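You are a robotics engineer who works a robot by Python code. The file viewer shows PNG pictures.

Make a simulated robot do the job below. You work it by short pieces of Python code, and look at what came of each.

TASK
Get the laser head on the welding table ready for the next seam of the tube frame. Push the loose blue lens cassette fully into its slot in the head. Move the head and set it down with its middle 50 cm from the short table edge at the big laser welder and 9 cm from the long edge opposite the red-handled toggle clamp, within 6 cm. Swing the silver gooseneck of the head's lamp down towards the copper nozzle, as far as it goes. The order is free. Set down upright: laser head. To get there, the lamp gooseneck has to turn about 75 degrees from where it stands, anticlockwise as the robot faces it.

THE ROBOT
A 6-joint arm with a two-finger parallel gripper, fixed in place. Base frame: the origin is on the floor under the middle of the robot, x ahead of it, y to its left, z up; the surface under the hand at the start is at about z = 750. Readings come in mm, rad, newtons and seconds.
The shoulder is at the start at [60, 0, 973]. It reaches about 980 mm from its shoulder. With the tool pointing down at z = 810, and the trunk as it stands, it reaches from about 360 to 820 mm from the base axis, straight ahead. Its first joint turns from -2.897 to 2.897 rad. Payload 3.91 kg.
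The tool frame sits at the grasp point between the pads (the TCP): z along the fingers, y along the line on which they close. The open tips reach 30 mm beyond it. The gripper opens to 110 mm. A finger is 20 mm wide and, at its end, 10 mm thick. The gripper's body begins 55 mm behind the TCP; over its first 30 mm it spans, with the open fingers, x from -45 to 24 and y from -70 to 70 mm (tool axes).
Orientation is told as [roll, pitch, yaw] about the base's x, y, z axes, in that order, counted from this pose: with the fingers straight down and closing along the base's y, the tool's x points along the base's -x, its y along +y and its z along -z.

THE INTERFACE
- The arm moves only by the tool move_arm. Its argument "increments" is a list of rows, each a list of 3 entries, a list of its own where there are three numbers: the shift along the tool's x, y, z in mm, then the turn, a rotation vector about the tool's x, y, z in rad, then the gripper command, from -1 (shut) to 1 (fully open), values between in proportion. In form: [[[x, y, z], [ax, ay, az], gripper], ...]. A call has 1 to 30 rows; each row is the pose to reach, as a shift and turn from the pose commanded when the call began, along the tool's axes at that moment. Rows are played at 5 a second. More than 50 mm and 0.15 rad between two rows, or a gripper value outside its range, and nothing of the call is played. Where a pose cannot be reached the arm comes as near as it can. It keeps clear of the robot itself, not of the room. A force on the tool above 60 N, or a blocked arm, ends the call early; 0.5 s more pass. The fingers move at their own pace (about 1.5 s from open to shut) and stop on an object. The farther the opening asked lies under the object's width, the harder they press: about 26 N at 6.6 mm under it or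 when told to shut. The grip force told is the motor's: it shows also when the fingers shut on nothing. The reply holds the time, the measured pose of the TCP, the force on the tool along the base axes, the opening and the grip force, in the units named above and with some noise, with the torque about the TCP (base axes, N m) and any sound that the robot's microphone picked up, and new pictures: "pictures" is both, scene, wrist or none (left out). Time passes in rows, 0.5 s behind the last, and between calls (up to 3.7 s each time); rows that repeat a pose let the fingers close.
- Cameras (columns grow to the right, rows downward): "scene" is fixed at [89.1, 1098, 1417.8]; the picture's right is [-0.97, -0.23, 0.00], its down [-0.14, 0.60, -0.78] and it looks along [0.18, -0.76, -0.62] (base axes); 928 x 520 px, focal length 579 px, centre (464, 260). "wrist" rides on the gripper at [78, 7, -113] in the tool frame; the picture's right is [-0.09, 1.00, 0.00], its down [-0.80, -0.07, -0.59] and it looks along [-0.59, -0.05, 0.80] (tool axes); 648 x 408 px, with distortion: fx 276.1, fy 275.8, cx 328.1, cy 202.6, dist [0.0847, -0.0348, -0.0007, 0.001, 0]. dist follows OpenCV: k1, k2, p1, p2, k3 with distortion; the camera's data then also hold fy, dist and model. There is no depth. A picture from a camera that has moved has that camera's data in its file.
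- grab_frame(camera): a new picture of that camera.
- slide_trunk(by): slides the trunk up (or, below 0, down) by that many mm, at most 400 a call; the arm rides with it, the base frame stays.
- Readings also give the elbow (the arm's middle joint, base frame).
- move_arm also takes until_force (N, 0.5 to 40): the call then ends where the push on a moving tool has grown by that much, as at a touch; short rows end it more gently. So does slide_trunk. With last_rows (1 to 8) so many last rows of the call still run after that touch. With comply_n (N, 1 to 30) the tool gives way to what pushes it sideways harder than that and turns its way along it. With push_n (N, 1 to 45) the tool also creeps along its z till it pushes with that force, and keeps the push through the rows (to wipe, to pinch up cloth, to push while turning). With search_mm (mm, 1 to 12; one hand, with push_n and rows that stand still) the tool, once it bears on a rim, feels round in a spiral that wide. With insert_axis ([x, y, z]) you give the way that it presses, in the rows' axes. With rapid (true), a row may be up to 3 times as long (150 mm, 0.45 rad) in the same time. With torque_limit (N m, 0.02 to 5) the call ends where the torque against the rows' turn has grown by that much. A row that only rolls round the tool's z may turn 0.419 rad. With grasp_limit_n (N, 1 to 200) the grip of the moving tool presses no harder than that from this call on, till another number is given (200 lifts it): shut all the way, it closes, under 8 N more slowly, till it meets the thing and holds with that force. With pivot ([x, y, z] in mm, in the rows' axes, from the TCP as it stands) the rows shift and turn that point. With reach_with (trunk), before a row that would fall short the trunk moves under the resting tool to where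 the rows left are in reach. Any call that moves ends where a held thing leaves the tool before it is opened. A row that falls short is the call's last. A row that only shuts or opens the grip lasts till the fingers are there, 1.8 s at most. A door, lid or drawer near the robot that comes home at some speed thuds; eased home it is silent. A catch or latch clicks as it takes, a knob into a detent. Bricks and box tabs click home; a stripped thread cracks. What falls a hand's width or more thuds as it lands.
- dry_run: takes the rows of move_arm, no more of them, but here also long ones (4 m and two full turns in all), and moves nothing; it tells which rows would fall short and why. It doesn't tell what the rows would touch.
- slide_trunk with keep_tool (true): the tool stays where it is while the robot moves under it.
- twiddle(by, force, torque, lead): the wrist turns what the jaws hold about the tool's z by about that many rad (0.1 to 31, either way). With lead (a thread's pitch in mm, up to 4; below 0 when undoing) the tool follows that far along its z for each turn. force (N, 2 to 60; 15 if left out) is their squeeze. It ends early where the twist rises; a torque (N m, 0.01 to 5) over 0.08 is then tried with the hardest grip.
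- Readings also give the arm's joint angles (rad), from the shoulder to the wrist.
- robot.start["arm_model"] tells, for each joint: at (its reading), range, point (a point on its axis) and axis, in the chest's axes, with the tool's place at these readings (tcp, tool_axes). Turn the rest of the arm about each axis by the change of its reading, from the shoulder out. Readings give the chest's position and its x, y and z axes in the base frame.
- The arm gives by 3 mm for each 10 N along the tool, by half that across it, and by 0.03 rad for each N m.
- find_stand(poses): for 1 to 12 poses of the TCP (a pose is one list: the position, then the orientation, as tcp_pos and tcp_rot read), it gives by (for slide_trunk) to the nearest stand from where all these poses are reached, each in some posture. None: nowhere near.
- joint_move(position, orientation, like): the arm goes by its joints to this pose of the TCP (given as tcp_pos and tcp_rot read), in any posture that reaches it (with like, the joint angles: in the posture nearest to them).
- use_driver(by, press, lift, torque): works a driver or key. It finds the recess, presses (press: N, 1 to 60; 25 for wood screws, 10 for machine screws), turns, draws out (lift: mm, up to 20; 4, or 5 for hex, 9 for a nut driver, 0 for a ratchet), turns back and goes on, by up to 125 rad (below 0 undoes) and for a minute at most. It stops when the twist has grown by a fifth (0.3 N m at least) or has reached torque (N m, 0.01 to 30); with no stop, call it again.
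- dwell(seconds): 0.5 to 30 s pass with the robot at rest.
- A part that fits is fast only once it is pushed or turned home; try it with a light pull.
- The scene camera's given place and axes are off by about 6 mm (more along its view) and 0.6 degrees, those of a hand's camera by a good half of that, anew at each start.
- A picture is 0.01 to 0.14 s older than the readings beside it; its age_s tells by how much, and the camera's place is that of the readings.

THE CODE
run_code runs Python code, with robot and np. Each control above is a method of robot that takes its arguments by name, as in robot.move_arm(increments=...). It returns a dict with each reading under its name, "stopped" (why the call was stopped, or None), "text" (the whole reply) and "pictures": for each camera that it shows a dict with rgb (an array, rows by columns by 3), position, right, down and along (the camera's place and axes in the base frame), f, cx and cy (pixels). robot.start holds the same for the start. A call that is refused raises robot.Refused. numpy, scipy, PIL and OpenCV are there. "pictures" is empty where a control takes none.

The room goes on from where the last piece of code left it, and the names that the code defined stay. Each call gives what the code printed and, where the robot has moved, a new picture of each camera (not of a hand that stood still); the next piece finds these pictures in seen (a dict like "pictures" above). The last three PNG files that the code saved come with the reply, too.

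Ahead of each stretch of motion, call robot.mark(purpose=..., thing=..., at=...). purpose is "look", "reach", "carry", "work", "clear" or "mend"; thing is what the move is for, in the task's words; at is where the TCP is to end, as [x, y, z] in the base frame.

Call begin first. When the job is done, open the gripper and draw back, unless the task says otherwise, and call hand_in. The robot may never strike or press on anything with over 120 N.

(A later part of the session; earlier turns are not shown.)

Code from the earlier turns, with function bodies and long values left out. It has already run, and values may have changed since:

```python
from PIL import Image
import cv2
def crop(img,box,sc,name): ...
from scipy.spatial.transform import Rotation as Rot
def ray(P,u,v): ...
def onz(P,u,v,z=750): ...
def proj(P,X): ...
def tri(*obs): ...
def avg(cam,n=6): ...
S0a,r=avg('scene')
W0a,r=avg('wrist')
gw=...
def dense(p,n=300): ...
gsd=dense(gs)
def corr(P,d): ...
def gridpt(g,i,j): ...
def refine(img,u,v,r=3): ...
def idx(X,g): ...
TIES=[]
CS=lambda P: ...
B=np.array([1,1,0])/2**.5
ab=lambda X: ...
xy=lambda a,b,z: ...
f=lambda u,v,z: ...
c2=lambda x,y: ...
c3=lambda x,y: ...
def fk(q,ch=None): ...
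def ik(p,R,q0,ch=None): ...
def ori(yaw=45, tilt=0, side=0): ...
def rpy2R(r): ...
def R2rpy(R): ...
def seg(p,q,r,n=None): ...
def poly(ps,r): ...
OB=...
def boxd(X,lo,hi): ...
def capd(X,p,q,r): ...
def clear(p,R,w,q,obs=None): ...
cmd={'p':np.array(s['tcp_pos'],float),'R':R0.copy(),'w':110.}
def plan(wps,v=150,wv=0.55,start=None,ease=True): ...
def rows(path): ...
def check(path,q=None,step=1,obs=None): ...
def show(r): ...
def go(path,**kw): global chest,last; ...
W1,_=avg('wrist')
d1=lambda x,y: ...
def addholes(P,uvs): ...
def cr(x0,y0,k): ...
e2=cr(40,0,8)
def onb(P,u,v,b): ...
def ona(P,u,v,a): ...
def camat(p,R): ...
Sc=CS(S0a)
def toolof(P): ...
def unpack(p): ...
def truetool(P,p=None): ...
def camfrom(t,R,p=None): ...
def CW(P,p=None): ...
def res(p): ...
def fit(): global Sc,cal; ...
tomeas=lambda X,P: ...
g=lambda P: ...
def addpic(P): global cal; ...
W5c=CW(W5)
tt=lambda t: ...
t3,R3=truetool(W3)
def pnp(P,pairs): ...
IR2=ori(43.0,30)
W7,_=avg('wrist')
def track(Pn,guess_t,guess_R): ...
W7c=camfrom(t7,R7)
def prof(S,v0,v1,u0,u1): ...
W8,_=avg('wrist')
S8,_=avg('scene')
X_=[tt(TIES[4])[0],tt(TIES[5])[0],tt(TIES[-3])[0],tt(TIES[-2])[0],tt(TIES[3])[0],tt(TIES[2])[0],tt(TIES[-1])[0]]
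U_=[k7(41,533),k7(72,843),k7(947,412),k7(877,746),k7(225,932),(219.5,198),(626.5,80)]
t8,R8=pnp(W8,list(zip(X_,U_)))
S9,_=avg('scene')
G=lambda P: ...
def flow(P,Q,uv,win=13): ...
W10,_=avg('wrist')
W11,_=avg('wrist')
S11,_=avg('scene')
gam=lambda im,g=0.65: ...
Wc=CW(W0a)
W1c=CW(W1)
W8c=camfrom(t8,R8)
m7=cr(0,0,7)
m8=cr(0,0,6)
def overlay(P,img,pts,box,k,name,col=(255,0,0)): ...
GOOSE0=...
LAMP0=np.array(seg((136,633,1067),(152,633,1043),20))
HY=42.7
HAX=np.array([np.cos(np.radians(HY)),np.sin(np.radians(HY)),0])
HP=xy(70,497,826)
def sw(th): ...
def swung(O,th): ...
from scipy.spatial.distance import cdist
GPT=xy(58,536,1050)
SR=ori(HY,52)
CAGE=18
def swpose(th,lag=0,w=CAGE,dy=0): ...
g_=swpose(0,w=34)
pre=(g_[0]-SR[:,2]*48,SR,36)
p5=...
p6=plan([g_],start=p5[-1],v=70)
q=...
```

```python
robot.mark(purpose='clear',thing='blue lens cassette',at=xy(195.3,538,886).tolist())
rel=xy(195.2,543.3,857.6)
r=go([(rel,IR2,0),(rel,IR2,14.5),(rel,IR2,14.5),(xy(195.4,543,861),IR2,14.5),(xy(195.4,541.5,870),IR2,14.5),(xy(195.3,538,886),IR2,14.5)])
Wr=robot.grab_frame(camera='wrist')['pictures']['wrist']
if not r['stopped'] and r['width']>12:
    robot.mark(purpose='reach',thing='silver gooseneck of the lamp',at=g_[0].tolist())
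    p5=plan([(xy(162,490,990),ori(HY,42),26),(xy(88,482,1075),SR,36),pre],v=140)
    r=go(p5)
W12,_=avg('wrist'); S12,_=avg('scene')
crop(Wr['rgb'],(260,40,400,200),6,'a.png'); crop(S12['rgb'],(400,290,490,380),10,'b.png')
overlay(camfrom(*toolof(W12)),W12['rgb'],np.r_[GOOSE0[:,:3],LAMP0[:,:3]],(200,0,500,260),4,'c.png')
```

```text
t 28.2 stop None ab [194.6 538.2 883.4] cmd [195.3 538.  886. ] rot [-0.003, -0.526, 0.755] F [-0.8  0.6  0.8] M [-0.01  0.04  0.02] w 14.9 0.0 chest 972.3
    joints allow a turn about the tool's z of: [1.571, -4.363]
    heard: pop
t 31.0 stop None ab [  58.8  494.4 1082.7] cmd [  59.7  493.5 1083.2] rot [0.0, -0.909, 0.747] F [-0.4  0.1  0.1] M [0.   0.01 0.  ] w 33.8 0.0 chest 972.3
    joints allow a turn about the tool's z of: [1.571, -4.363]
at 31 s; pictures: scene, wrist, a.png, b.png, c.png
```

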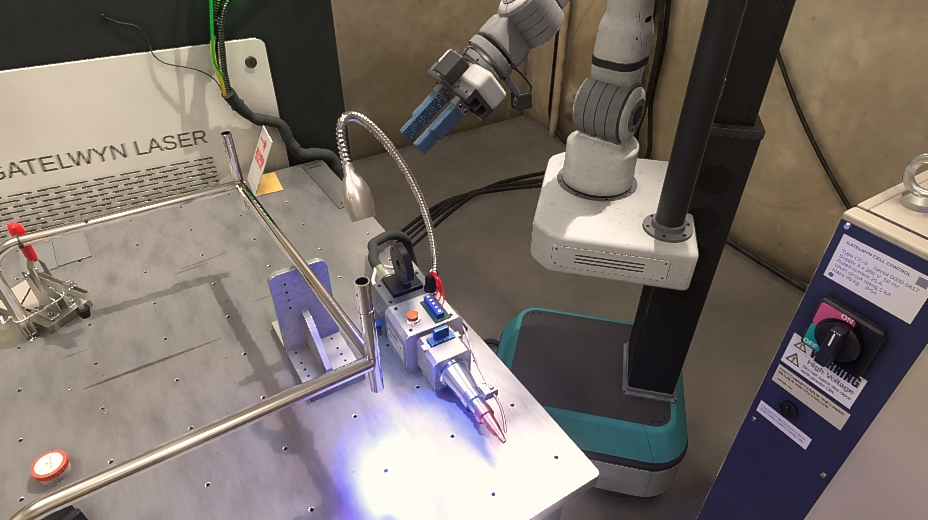

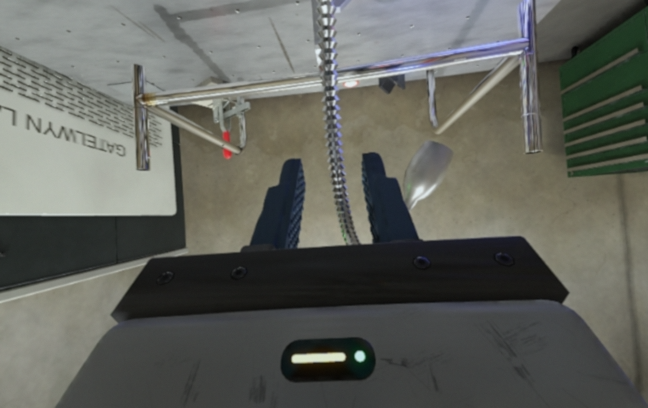

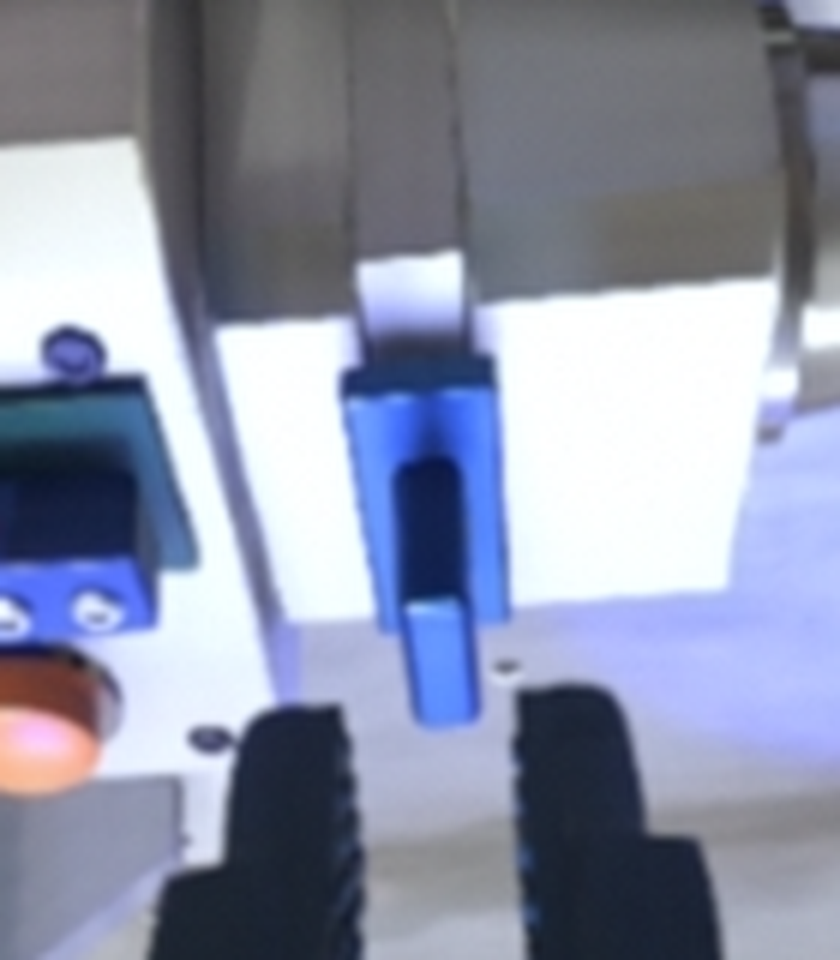

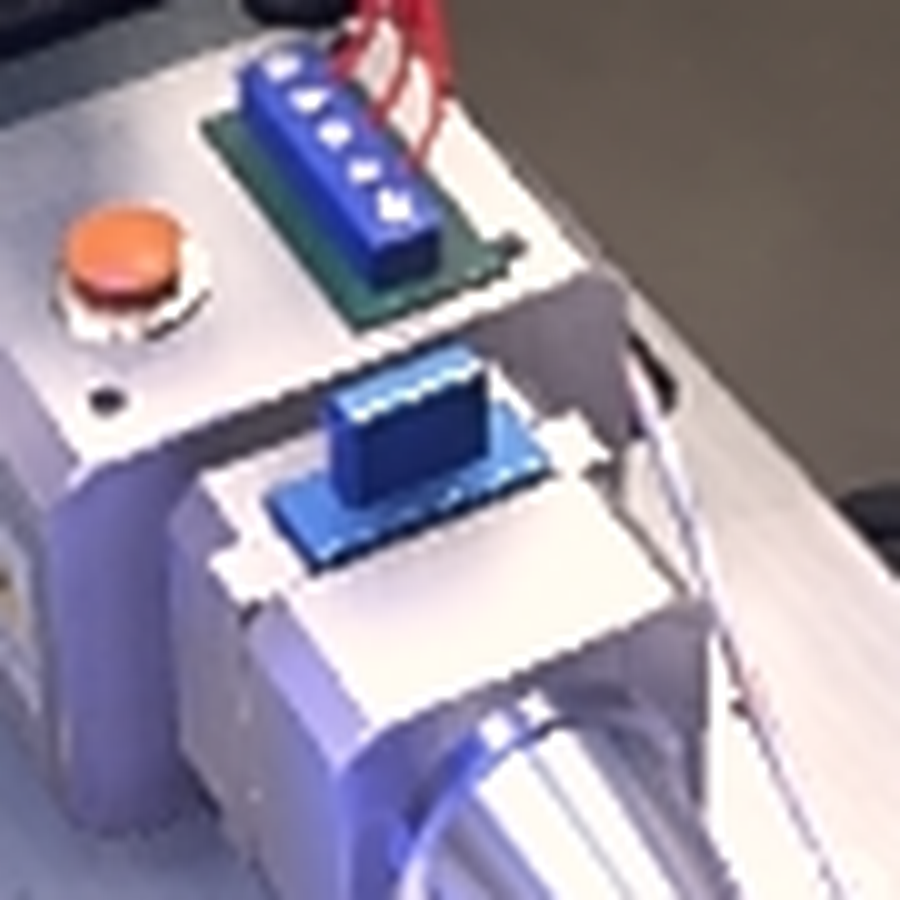

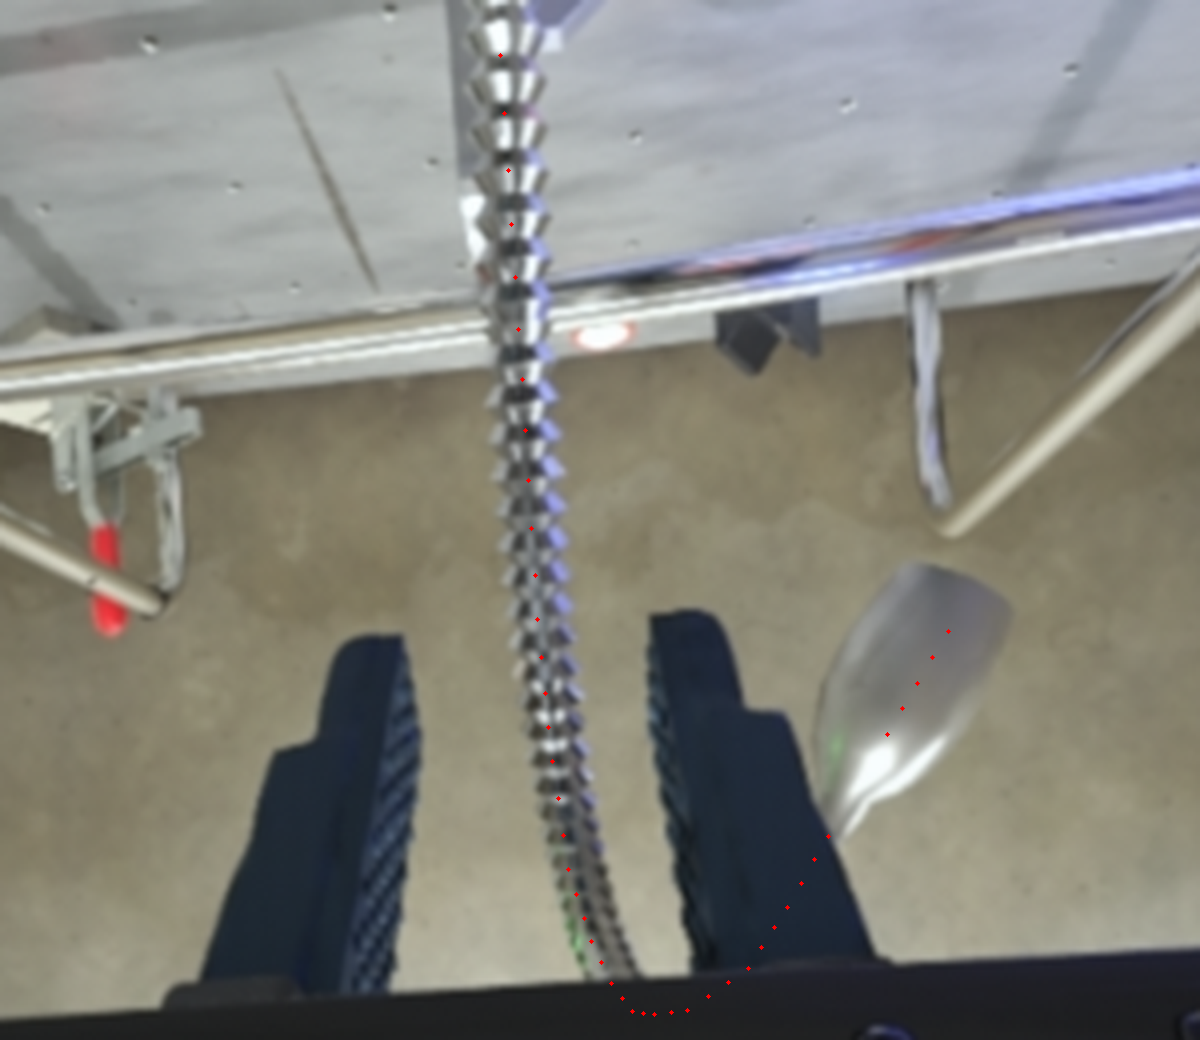

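```python
kr=cr(260,40,6); ks=cr(400,290,10)
Ur=[kr(74,353),kr(99,609),kr(778,277),kr(727,587),kr(210,739)]
tr,Rr=pnp(Wr,list(zip(X_[:5],Ur))); Wrc=camfrom(tr,Rr); print(ab(tr),R2rpy(Rr))
TABn=np.array([tt(t)[0] for t in TIES[8:14]]); tabT=[R3.T@(X-t3)+[0,-1.3,0] for X in TABn]
print('tab in hand reproj',(proj(W8c,[t8+R8@x for x in tabT])+.5-[260,60])*7)
for (n,ps,pw),x in zip([('tab -a far',(325,398),(416,730)),('tab -a near',(466,345),(403,601)),('tab +a near',(490,370),(466,597)),('tab +a far',(347,424),(481,725)),('cap -a near',None,(345,400)),('cap +a near',(551,458),(497,387)),],tabT):
    if ps: X,e=tri((Sc,*ks(*ps)),(Wrc,*kr(*pw))); print(n,ab(X),e,'seated',ab(t8+R8@x))
print('cap far',ab(tri((Sc,*ks(266,492)),(Wrc,*kr(381,633)))[0]),ab(tri((Sc,*ks(316,556)),(Wrc,*kr(510,621)))[0]))
print('head in scene',flow(S0a,S12,[(505,440),(410,329),(379,286),(401,250),(350,115)]).T)
im=np.hstack([gam(S['rgb'][320:355,420:462]) for S in (S9,S11,S12)])
Image.fromarray(im).resize((im.shape[1]*14,im.shape[0]*14),Image.BICUBIC).save('a.png')
print(flow(S9,S12,[(427,340),(431,346),(454,337)],7).T,flow(S9,S11,[(427,340),(431,346),(454,337)],7).T)
```

```text
pnp res [ 0.   0.  -0.1  0.   0.  -0.2 -0.   0.2  0.   0. ]
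[194.402 536.38  887.063] [-0.004 -0.524  0.756]
tab in hand reproj [[478.058 936.511]
 [458.286 811.4  ]
 [550.577 809.838]
 [558.794 933.533]
 [386.21  545.636]
 [587.87  533.764]]
tab -a far [190.941 566.984 844.868] [0.264 0.264] seated [190.448 564.369 844.655]
tab -a near [191.941 544.318 844.224] [0.039 0.039] seated [191.67  542.335 844.312]
tab +a near [198.299 544.155 844.565] [0.04 0.04] seated [198.672 542.534 844.856]
tab +a far [197.939 567.052 845.272] [0.147 0.147] seated [197.393 565.196 844.702]
cap +a near [202.601 536.441 826.261] [0.348 0.348] seated [203.275 535.065 825.801]
cap far [186.445 574.668 826.146] [201.809 574.796 826.435]
head in scene [[-0.47  -0.147  0.573 -0.861 -0.065]
 [ 0.334  0.113  0.132 -1.002 -0.277]]
[[-0.08  -0.308 -5.3  ]
 [ 0.269 -0.276 -3.24 ]] [[-0.328 -0.225 -0.205]
 [-0.018  0.159  0.329]]
at 31 s; pictures: a.png
```

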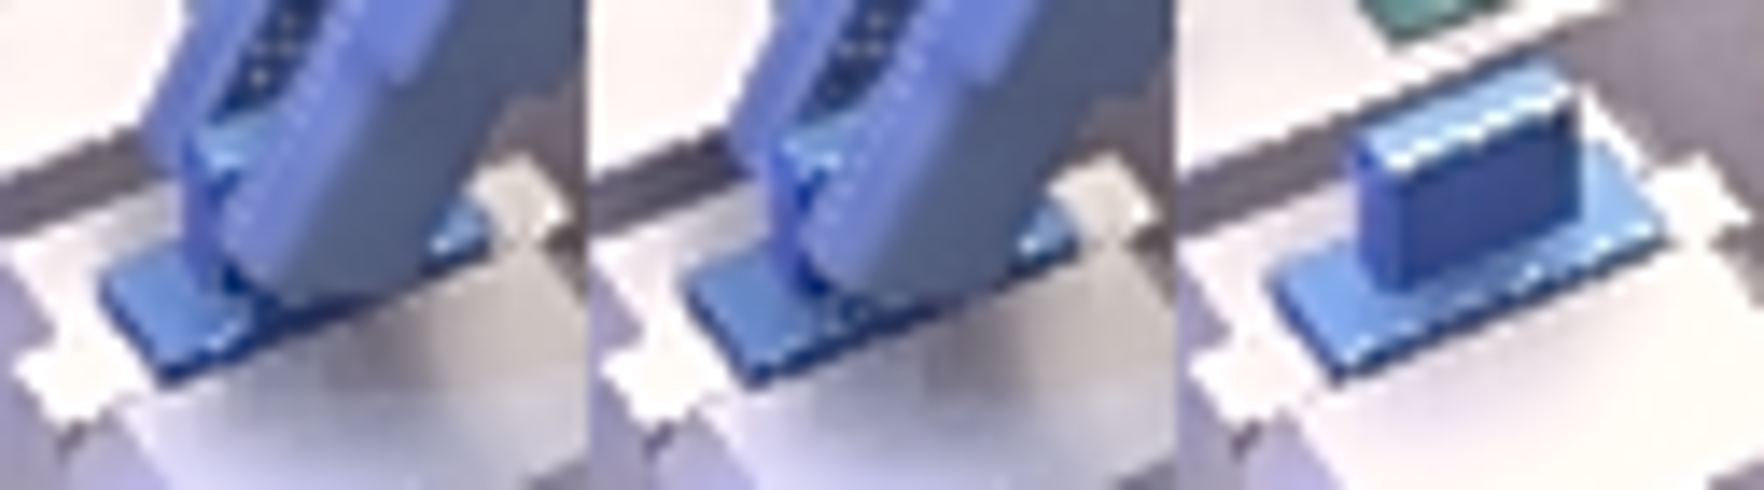

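```python
GPT=xy(58.5,536,1050); CAGE=16
p6=plan([swpose(0,w=22)],v=70)
r=go(p6)
robot.mark(purpose='work',thing='silver gooseneck of the lamp',at=swpose(75)[0].tolist())
r=go([swpose(t) for t in [0.3,0.9,1.8,3,4.5,6,7.5,9,10.5,12,13.2,14]],until_force=7)
W13,_=avg('wrist'); S13,_=avg('scene')
print('head in scene',flow(S12,S13,[(505,440),(410,329),(379,286),(401,250)]).T)
O=swung(np.r_[GOOSE0,LAMP0],13.3)[:,:3]
overlay(Sc,S13['rgb'],O,(300,80,520,330),4,'a.png'); overlay(camfrom(*toolof(W13)),W13['rgb'],O,(200,0,500,260),3,'b.png')
```

```text
t 32.6 stop None ab [  59.3  532.2 1052.6] cmd [  58.7  531.3 1053.7] rot [0.001, -0.908, 0.748] F [-0.5 -0.4 -1.2] M [0.   0.   0.01] w 21.7 0.1 chest 972.3
    joints allow a turn about the tool's z of: [1.396, -4.538]
t 35.5 stop None ab [ 113.6  534.4 1047.7] cmd [ 114.   533.5 1049.3] rot [-0.384, -0.871, 1.042] F [-1.4 -1.4  1.7] M [-0.04 -0.01  0.  ] w 18.6 1.2 chest 972.3
    joints allow a turn about the tool's z of: [1.396, -4.538]
head in scene [[ 0.019  0.029  0.149  1.41 ]
 [ 0.164 -0.026  0.179  1.272]]
at 36 s; pictures: scene, wrist, a.png, b.png
```

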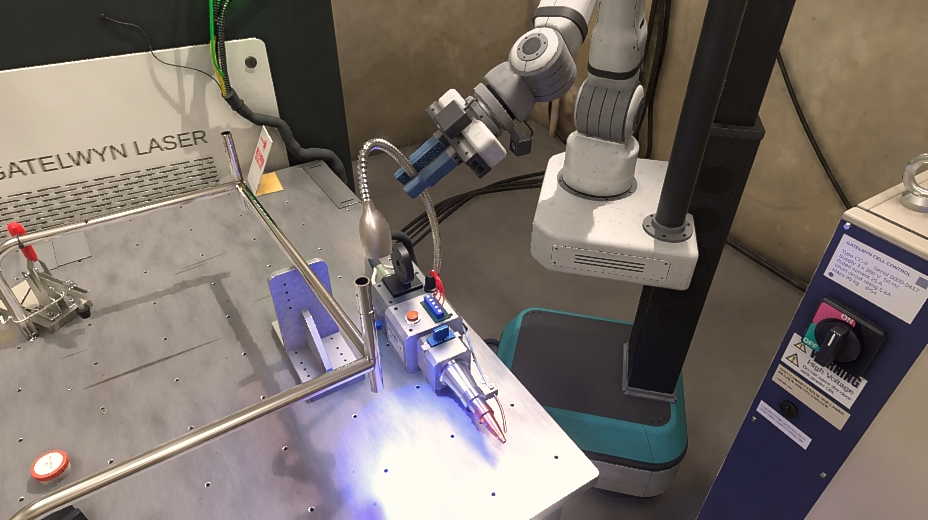

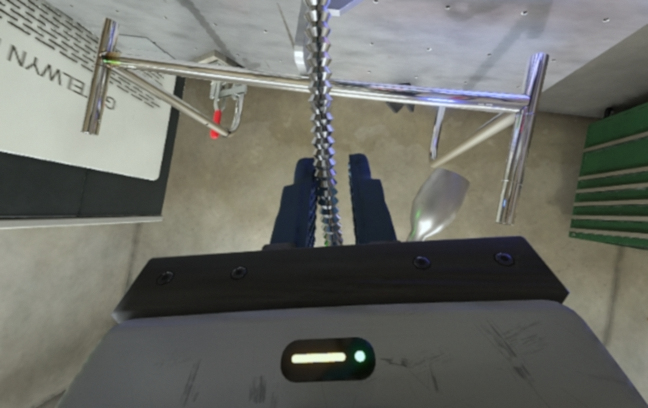

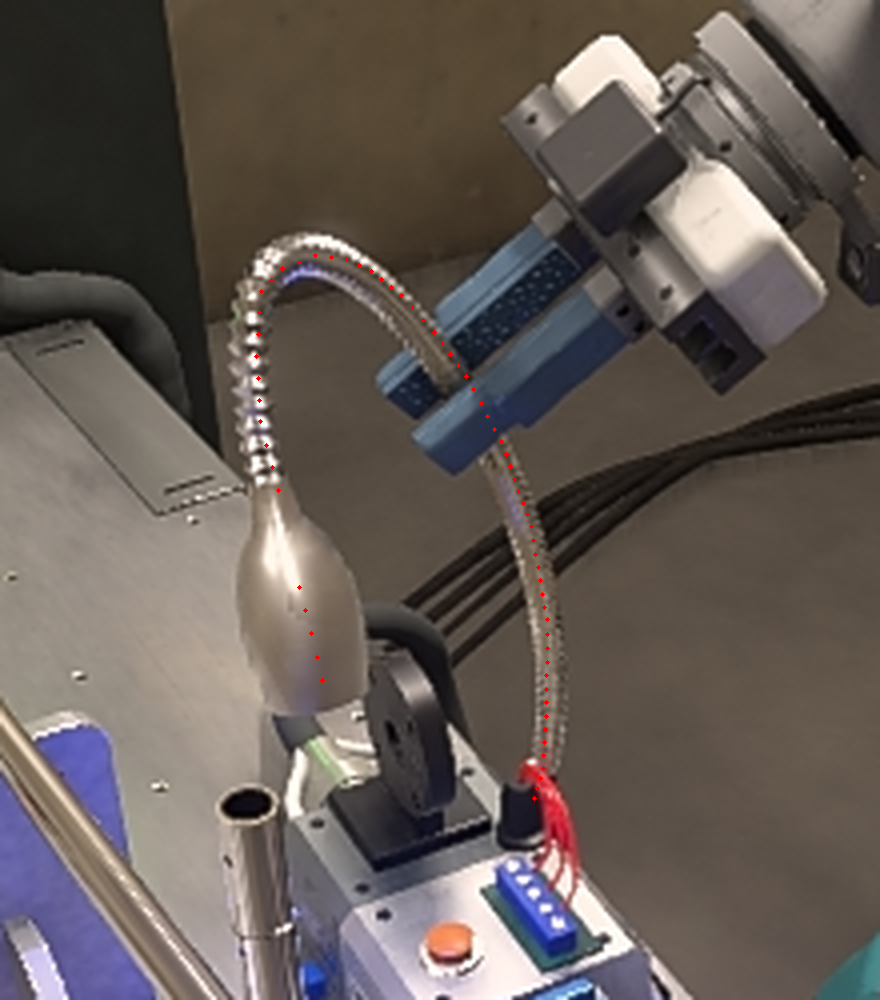

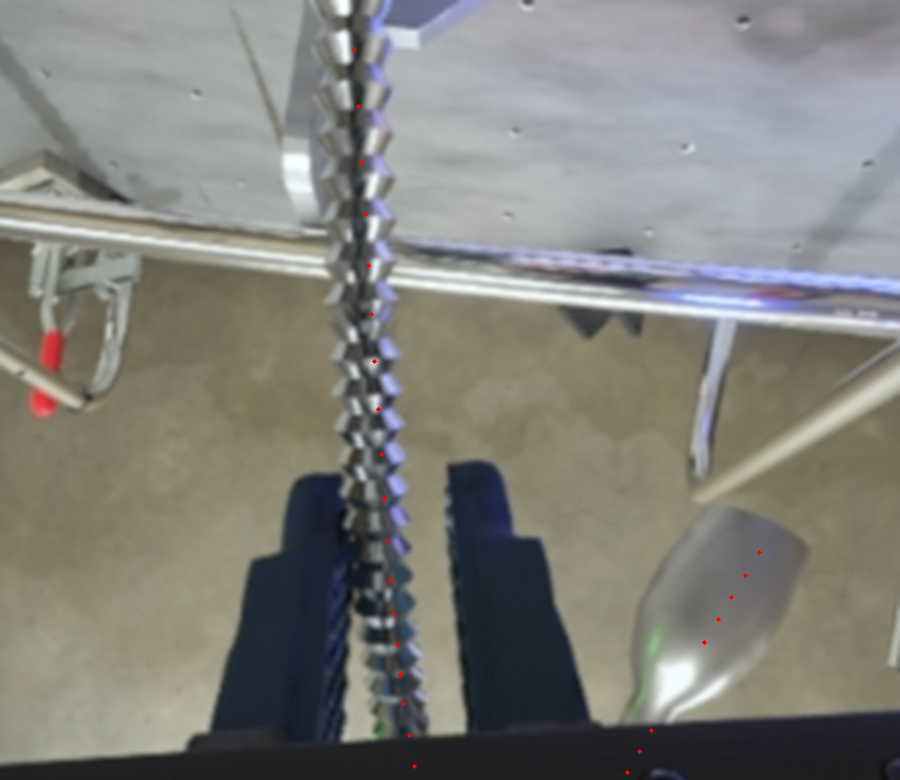

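```python
W12c=camfrom(*toolof(W12)); W13c=camfrom(*toolof(W13))
n0,e0=tri((Sc,*cr(320,100,6)(165,378)),(W12c,*cr(200,0,4)(828,845)),(Wc,581,69)); print(ab(n0),e0)
l0,e0=tri((Sc,*cr(320,100,6)(228,560)),(W12c,*cr(200,0,4)(903,710))); print(ab(l0),e0)
n1,e1_=tri((Sc,*cr(300,80,4)(266,485)),(W13c,*cr(200,0,3)(636,738))); print(ab(n1),e1_)
l1,e1_=tri((Sc,*cr(300,80,4)(299,600)),(W13c,*cr(200,0,3)(708,630))); print(ab(l1),e1_)
for th in (12,12.5,13,13.5): print(th,ab(sw(th)@(n0-HP)+HP),ab(sw(th)@(l0-HP)+HP),(proj(Sc,sw(th)@(n0-HP)+HP)+.5-[300,80])*4)
print('post top',ab(tri((Sc,361.5,281.5),(W12c,533.5,151),(W13c,505,222))[0]))
print('lamp dia',(322-137)/6/579*((l0-Sc['position'])@Sc['along']),'post dia',14.5/579*((xy(270,687,1040)-Sc['position'])@Sc['along']))
```

```text
[ 119.442  631.43  1092.802] [1.7   0.473 1.717]
[ 139.66   632.07  1061.743] [0.417 0.417]
[ 176.661  636.965 1073.426] [0.924 0.924]
[ 190.136  635.963 1040.455] [0.125 0.125]
12 [ 173.672  633.608 1075.579] [ 186.996  633.971 1040.993] [[270.62  467.422]]
12.5 [ 175.844  633.695 1074.618] [ 188.866  634.046 1039.916] [[273.838 473.841]]
13 [ 178.008  633.782 1073.638] [ 190.727  634.121 1038.824] [[277.061 480.321]]
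13.5 [ 180.163  633.868 1072.639] [ 192.578  634.195 1037.715] [[280.287 486.861]]
post top [ 267.793  685.627 1038.6  ]
lamp dia 36.81309911991167 post dia 14.882606197786691
at 36 s; pictures: none, as the robot has not moved
```

```python
def swp(th,db): 
    p,R,w=swpose(th); return (p+B*db,R,w)
ths=[15,17,19.5,22,24.5,27,29.5,32,34.5,37,39.3,41,42]
r=go([swp(t,(t-14)/28*3) for t in ths])
W14,_=avg('wrist'); S14,_=avg('scene')
print('head in scene',flow(S12,S14,[(505,440),(410,329),(441,316)]).T,'post',flow(S12,S14,[(362,282)]).T)
O=swung(np.r_[GOOSE0,LAMP0],41)[:,:3]
overlay(Sc,S14['rgb'],O,(330,170,560,420),4,'a.png'); overlay(camfrom(*toolof(W14)),W14['rgb'],O,(200,0,560,260),3,'b.png')
```

```text
t 38.4 stop None ab [ 212.1  541.6 1001.2] cmd [ 213.5  540.5 1001.9] rot [-0.97, -0.629, 1.455] F [-0.5  0.1  1. ] M [-0.02  0.01 -0.01] w 17.9 0.7 chest 972.3
    joints allow a turn about the tool's z of: [1.571, -4.363]
head in scene [[-0.221 28.842 -0.016]
 [-0.074 -4.986  0.015]] post [[0.187]
 [0.021]]
at 38 s; pictures: scene, wrist, a.png, b.png
```

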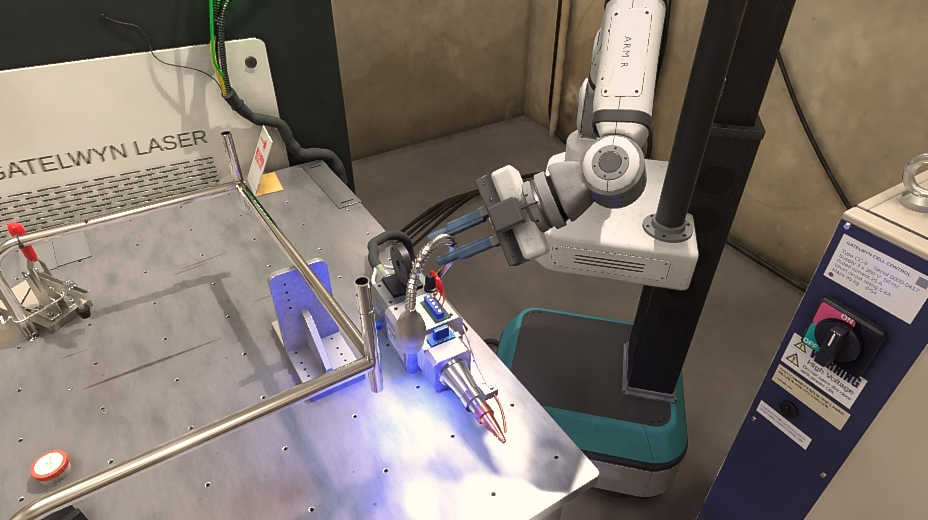

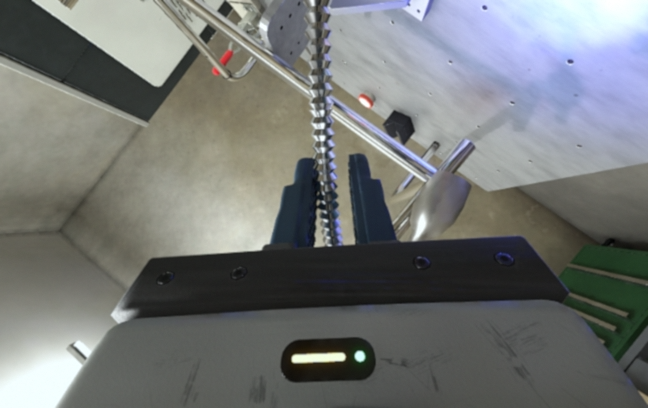

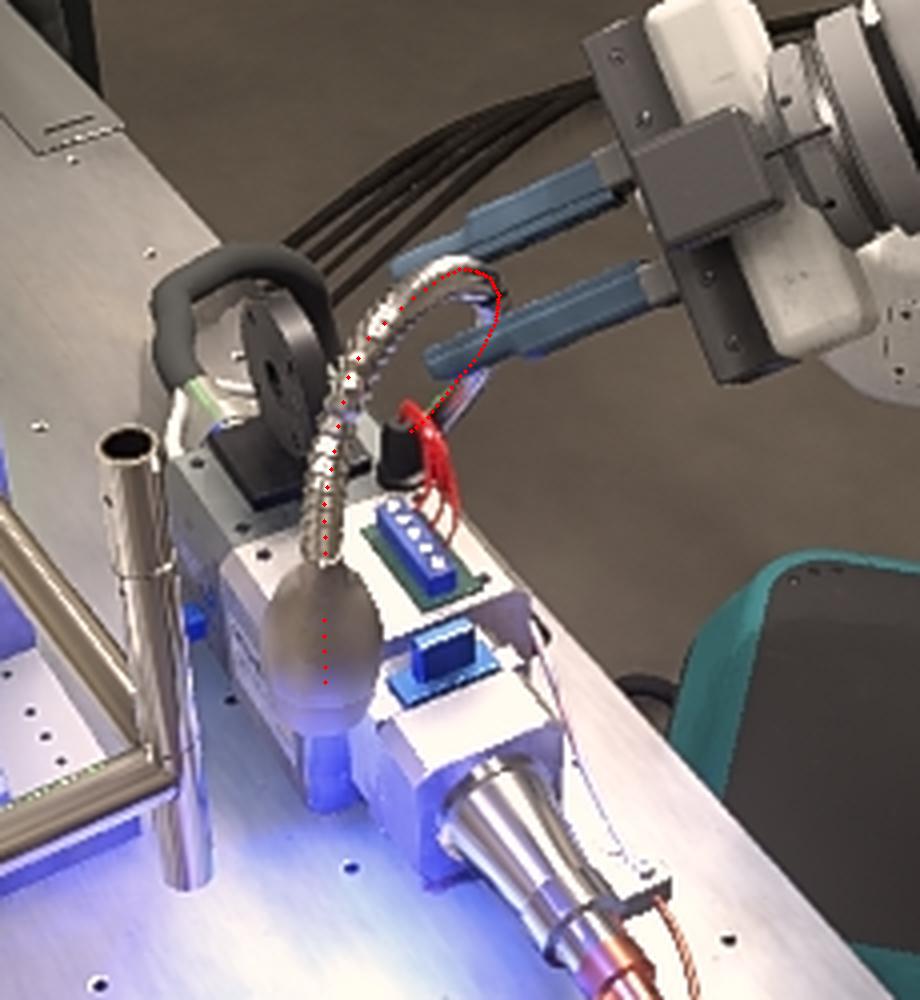

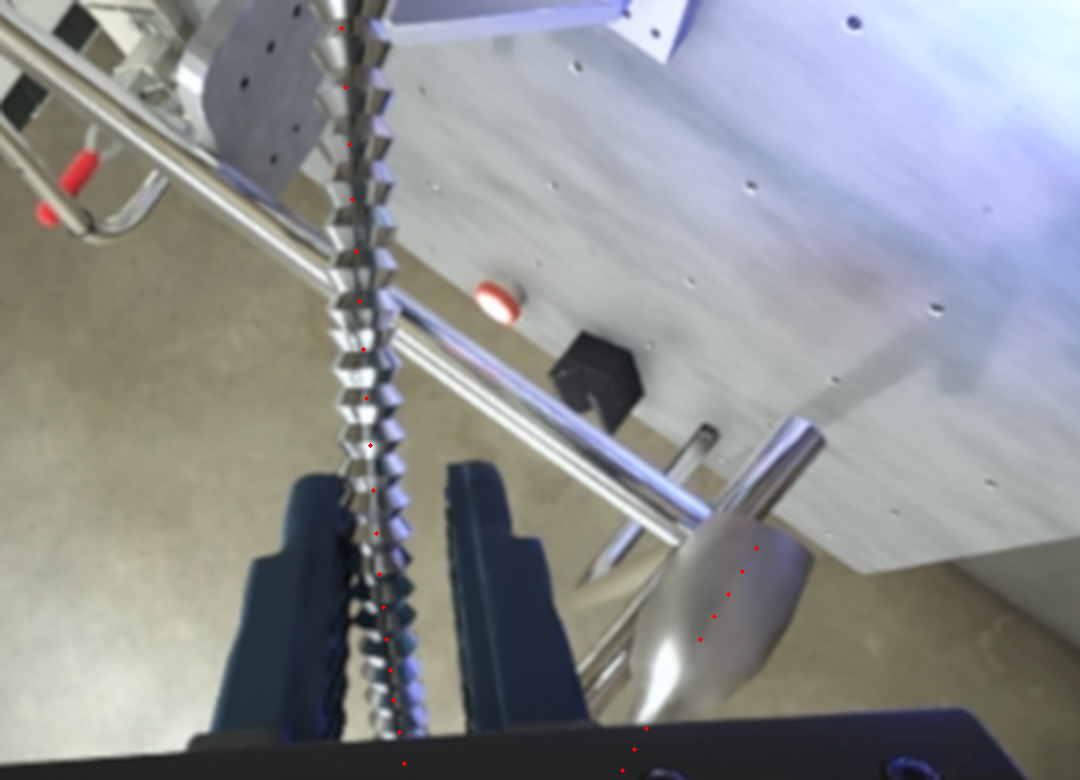

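```python
ths=[43,45,47.5,50,52.5,55,57.5,60,62.5,64.7,66.5,68]
r=go([swp(t,3-(t-42)/26*2) for t in ths])
if not r['stopped'] and np.linalg.norm(r['contact_force'])<4:
    r=go([swp(t,1) for t in np.arange(68.6,84,0.55)],until_force=3)
W15,_=avg('wrist'); S15,_=avg('scene')
def ang(p):
    d=ab(p-HP); d0=ab(swpose(0)[0]-HP); return np.degrees(np.arctan2(d[0],d[2])-np.arctan2(d0[0],d0[2]))
th=ang(toolof(W15)[0]); print('angle',th,ang(np.array(r['tcp_pos'])))
print('head in scene',flow(S12,S15,[(505,440),(410,329),(441,316),(379,286)]).T,'post',flow(S12,S15,[(362,282)]).T)
O=swung(np.r_[GOOSE0,LAMP0],th-1)[:,:3]
overlay(Sc,S15['rgb'],O,(350,220,640,480),4,'a.png'); overlay(camfrom(*toolof(W15)),W15['rgb'],O,(200,0,560,260),3,'b.png')
```

```text
t 41.2 stop None ab [277.1 543.1 919.8] cmd [275.8 541.  920.5] rot [-1.326, -0.303, 1.613] F [-0.6  1.3  1.4] M [ 0.02 -0.04  0.04] w 17.8 1.2 chest 972.3
    joints allow a turn about the tool's z of: [1.745, -4.189]
t 45.3 stop stopped in row 18: the force on the tool changed by as much as was asked; the commanded pose now lies on the row's line, as far along as the tool got ab [287.2 543.6 888.3] cmd [287.2 543.6 888.3] rot [-1.43, -0.178, 1.636] F [-0.1  0.5  2.1] M [ 0.02  0.02 -0.01] w 18.1 0.3 chest 972.3
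    joints allow a turn about the tool's z of: [1.745, -4.014]
    stopped in row 18: the force on the tool changed by as much as was asked; the commanded pose now lies on the row's line, as far along as the tool got
angle 76.59731724366412 76.83603930088087
head in scene [[-0.305 -0.046 -0.214  0.217]
 [-0.036 -0.106  0.064  0.177]] post [[-0.028]
 [ 0.005]]
at 45 s; pictures: scene, wrist, a.png, b.png
```

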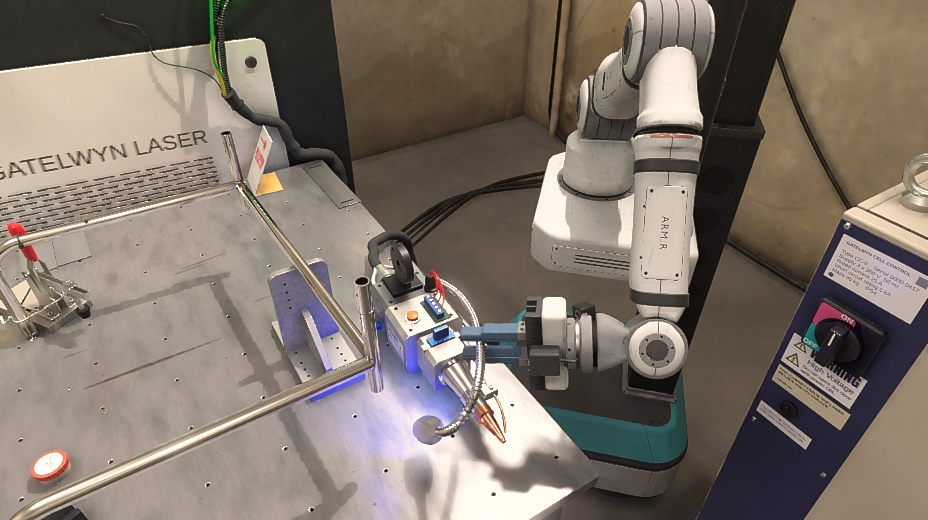

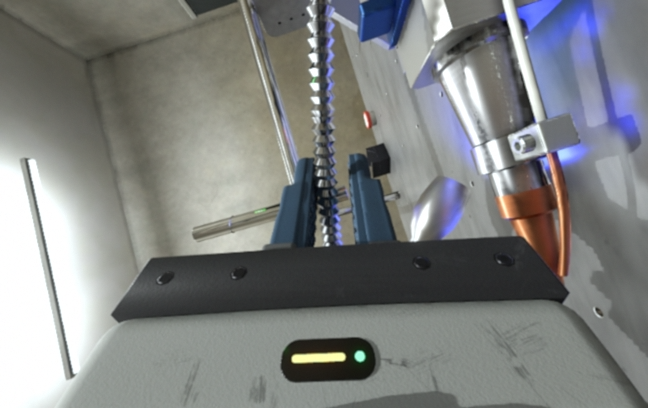

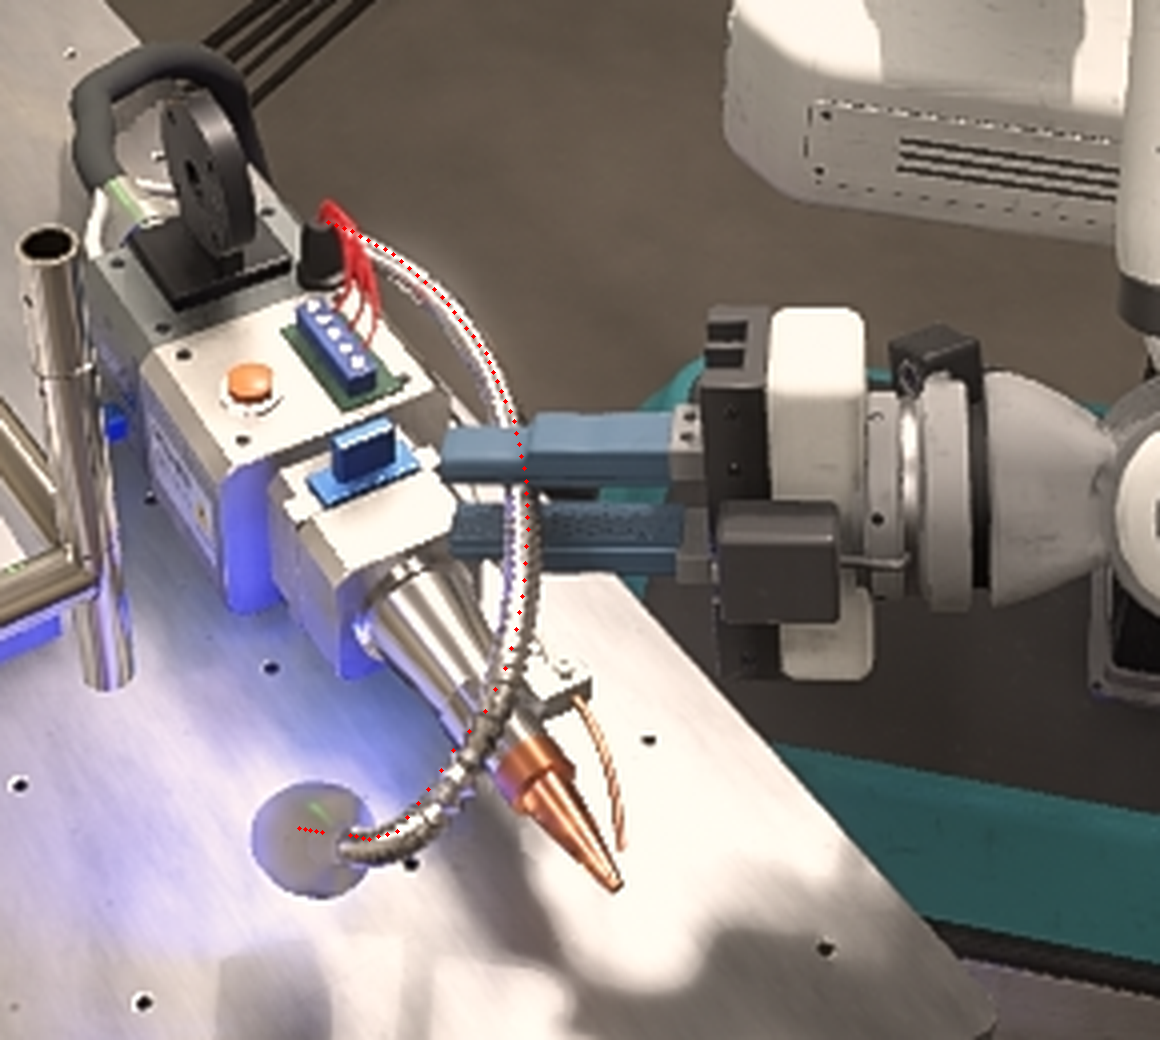

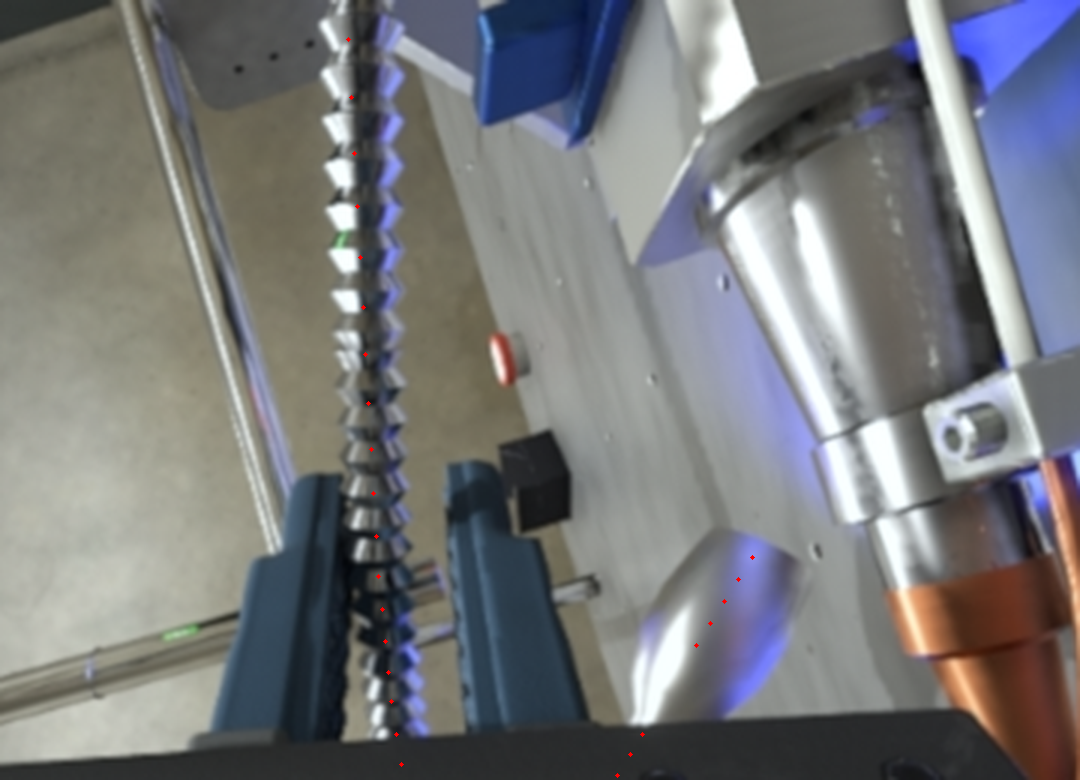

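```python
p_,R_,_=swp(76.8,1); cmd.update(p=p_,R=R_,w=CAGE); print(ab(p_),R2rpy(R_))
OB['goose']=swung(GOOSE0,76.3); OB['lamp']=swung(LAMP0,76.3)
from scipy.spatial.transform import Slerp
def mix(R1,R2,t): return Slerp([0,1],Rot.from_matrix([R1,R2]))(t).as_matrix()
TR=ori(42.8,10); TP=xy(195,552.4,859.8)
out=p_-R_[:,2]*48-R_[:,1]*4
p7=plan([(p_-R_[:,2]*10-R_[:,1]*3,R_,22),(out,R_,28),(xy(305,500,945),mix(R_,TR,0.27),28),(xy(235,535,945),mix(R_,TR,0.8),21),(xy(195,549,895),TR,15)],v=110,wv=0.55)
q=check(p7); print(len(p7))
```

```text
[287.842 541.479 887.657] [-1.427 -0.181  1.64 ]
0 [290. 538. 890.] 18 [-1.72  0.87  1.66 -1.44  1.49  1.14] err0 {'goose': ('tip', 1), 'lamp': ('tip', 76), 'frame': ('tip', 106), 'head': ('body', 45)}
1 [298. 528. 893.] 23 [-1.74  0.87  1.66 -1.43  1.5   1.14] err0 {'goose': ('tip', 4), 'lamp': ('tip', 82), 'frame': ('tip', 116), 'head': ('body', 56)}
2 [313. 510. 896.] 27 [-1.79  0.87  1.65 -1.39  1.53  1.13] err0 {'goose': ('tip', 13), 'lamp': ('tip', 95), 'frame': ('tip', 137), 'head': ('tip', 60)}
3 [317. 504. 902.] 28 [-1.8   0.85  1.65 -1.37  1.53  1.13] err0 {'goose': ('tip', 17), 'lamp': ('tip', 104), 'frame': ('tip', 144), 'head': ('tip', 66)}
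4 [315. 502. 917.] 28 [-1.79  0.8   1.65 -1.31  1.49  1.11] err0 {'goose': ('tip', 19), 'lamp': ('tip', 113), 'frame': ('tip', 145), 'head': ('tip', 79)}
5 [311. 501. 934.] 28 [-1.78  0.73  1.65 -1.22  1.43  1.09] err0 {'goose': ('tip', 24), 'lamp': ('tip', 125), 'frame': ('tip', 145), 'head': ('tip', 93)}
6 [306. 500. 944.] 28 [-1.76  0.68  1.64 -1.12  1.38  1.08] err0 {'goose': ('tip', 30), 'lamp': ('tip', 132), 'frame': ('tip', 145), 'head': ('tip', 101)}
7 [301. 501. 945.] 27 [-1.73  0.65  1.65 -1.05  1.32  1.08] err0 {'goose': ('tip', 29), 'lamp': ('tip', 133), 'frame': ('tip', 145), 'head': ('tip', 100)}
8 [294. 503. 945.] 27 [-1.7   0.61  1.65 -0.97  1.26  1.07] err0 {'goose': ('tip', 26), 'lamp': ('tip', 132), 'frame': ('tip', 143), 'head': ('tip', 99)}
9 [286. 508. 945.] 26 [-1.66  0.58  1.66 -0.9   1.2   1.06] err0 {'goose': ('tip', 22), 'lamp': ('tip', 130), 'frame': ('tip', 140), 'head': ('tip', 99)}
10 [276. 513. 945.] 25 [-1.62  0.55  1.67 -0.82  1.13  1.03] err0 {'goose': ('tip', 19), 'lamp': ('tip', 128), 'frame': ('tip', 137), 'head': ('tip', 99)}
11 [265. 519. 945.] 24 [-1.57  0.53  1.68 -0.74  1.07  0.99] err0 {'goose': ('tip', 18), 'lamp': ('tip', 127), 'frame': ('body', 132), 'head': ('tip', 91)}
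12 [254. 526. 945.] 23 [-1.52  0.5   1.69 -0.64  1.01  0.95] err0 {'goose': ('tip', 18), 'lamp': ('tip', 127), 'frame': ('body', 125), 'head': ('tip', 84)}
13 [243. 532. 945.] 21 [-1.47  0.48  1.7  -0.54  0.96  0.89] err0 {'goose': ('tip', 19), 'lamp': ('tip', 128), 'frame': ('body', 117), 'head': ('tip', 78)}
14 [231. 537. 944.] 20 [-1.41  0.46  1.71 -0.44  0.91  0.82] err0 {'goose': ('tip', 22), 'lamp': ('tip', 129), 'frame': ('body', 110), 'head': ('tip', 72)}
15 [219. 541. 932.] 18 [-1.36  0.46  1.73 -0.33  0.85  0.75] err0 {'goose': ('tip', 18), 'lamp': ('tip', 125), 'frame': ('body', 102), 'head': ('tip', 57)}
16 [206. 545. 912.] 16 [-1.3   0.47  1.76 -0.23  0.77  0.68] err0 {'goose': ('tip', 16), 'lamp': ('tip', 119), 'frame': ('body', 94), 'head': ('tip', 35)}
17 [198. 548. 899.] 15 [-1.27  0.49  1.78 -0.15  0.73  0.62] err0 {'goose': ('tip', 19), 'lamp': ('tip', 115), 'frame': ('body', 89), 'head': ('tip', 22)}
18 [195. 549. 895.] 15 [-1.25  0.49  1.78 -0.13  0.72  0.6 ] err0 {'goose': ('tip', 20), 'lamp': ('tip', 114), 'frame': ('body', 87), 'head': ('tip', 18)}
19
at 45 s; pictures: none, as the robot has not moved
```

```python
robot.mark(purpose='clear',thing='silver gooseneck of the lamp',at=out.tolist())
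p7=plan([(p_-R_[:,2]*10-R_[:,1]*2.5,R_,23),(out,R_,28),(xy(300,498,955),mix(R_,TR,0.35),28),(xy(222,539,950),mix(R_,TR,0.87),22),(xy(195,550,881),TR,14.5)],v=110,wv=0.55)
q=check(p7,step=3)
r=go(p7[:4])
robot.mark(purpose='mend',thing='blue lens cassette',at=TP.tolist())
r=go(p7[4:])
W16,_=avg('wrist'); S16,_=avg('scene')
print(ab(toolof(W16)[0]),R2rpy(toolof(W16)[1]))
print('lamp',flow(S15,S16,[(426,429),(450,432)]).T)
crop(W16['rgb'],(260,70,400,230),7,'a.png')
```

```text
0 [290. 538. 889.] 19 [-1.72  0.87  1.66 -1.44  1.49  1.14] err0 {'goose': ('tip', 2), 'lamp': ('tip', 75), 'frame': ('tip', 106), 'head': ('body', 45)}
3 [317. 503. 903.] 28 [-1.8   0.85  1.65 -1.37  1.53  1.13] err0 {'goose': ('tip', 18), 'lamp': ('tip', 104), 'frame': ('tip', 144), 'head': ('tip', 66)}
6 [306. 498. 947.] 28 [-1.76  0.67  1.65 -1.12  1.38  1.08] err0 {'goose': ('tip', 32), 'lamp': ('tip', 135), 'frame': ('tip', 147), 'head': ('tip', 104)}
9 [286. 503. 955.] 27 [-1.66  0.56  1.66 -0.87  1.2   1.04] err0 {'goose': ('tip', 33), 'lamp': ('tip', 140), 'frame': ('tip', 145), 'head': ('tip', 109)}
12 [249. 524. 953.] 24 [-1.5   0.47  1.69 -0.58  0.99  0.91] err0 {'goose': ('tip', 27), 'lamp': ('tip', 134), 'frame': ('body', 125), 'head': ('tip', 89)}
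15 [216. 542. 945.] 20 [-1.35  0.44  1.72 -0.3   0.87  0.72] err0 {'goose': ('tip', 30), 'lamp': ('tip', 134), 'frame': ('body', 101), 'head': ('tip', 69)}
18 [196. 550. 886.] 15 [-1.26  0.5   1.79 -0.14  0.7   0.61] err0 {'goose': ('fing', 15), 'lamp': ('tip', 108), 'frame': ('body', 87), 'head': ('tip', 10)}
19 [195. 550. 881.] 14 [-1.25  0.51  1.79 -0.13  0.69  0.6 ] err0 {'goose': ('fing', 15), 'lamp': ('tip', 107), 'frame': ('body', 86), 'head': ('tip', 5)}
t 46.5 stop None ab [317.1 504.9 901.2] cmd [316.9 503.3 902.7] rot [-1.42, -0.174, 1.64] F [-0.6 -0.2  1.5] M [-0.04 -0.03  0.  ] w 27.8 0.0 chest 972.3
    joints allow a turn about the tool's z of: [1.745, -4.014]
t 50.0 stop None ab [194.6 551.8 880.5] cmd [195. 550. 881.] rot [-0.011, -0.177, 0.746] F [0.2 0.5 1. ] M [0.02 0.02 0.02] w 14.7 0.0 chest 972.3
    joints allow a turn about the tool's z of: [2.269, -3.491]
[193.371 550.434 881.81 ] [-0.011 -0.176  0.748]
lamp [[-0.496 -0.294]
 [-0.42   0.399]]
at 50 s; pictures: scene, wrist, a.png
```

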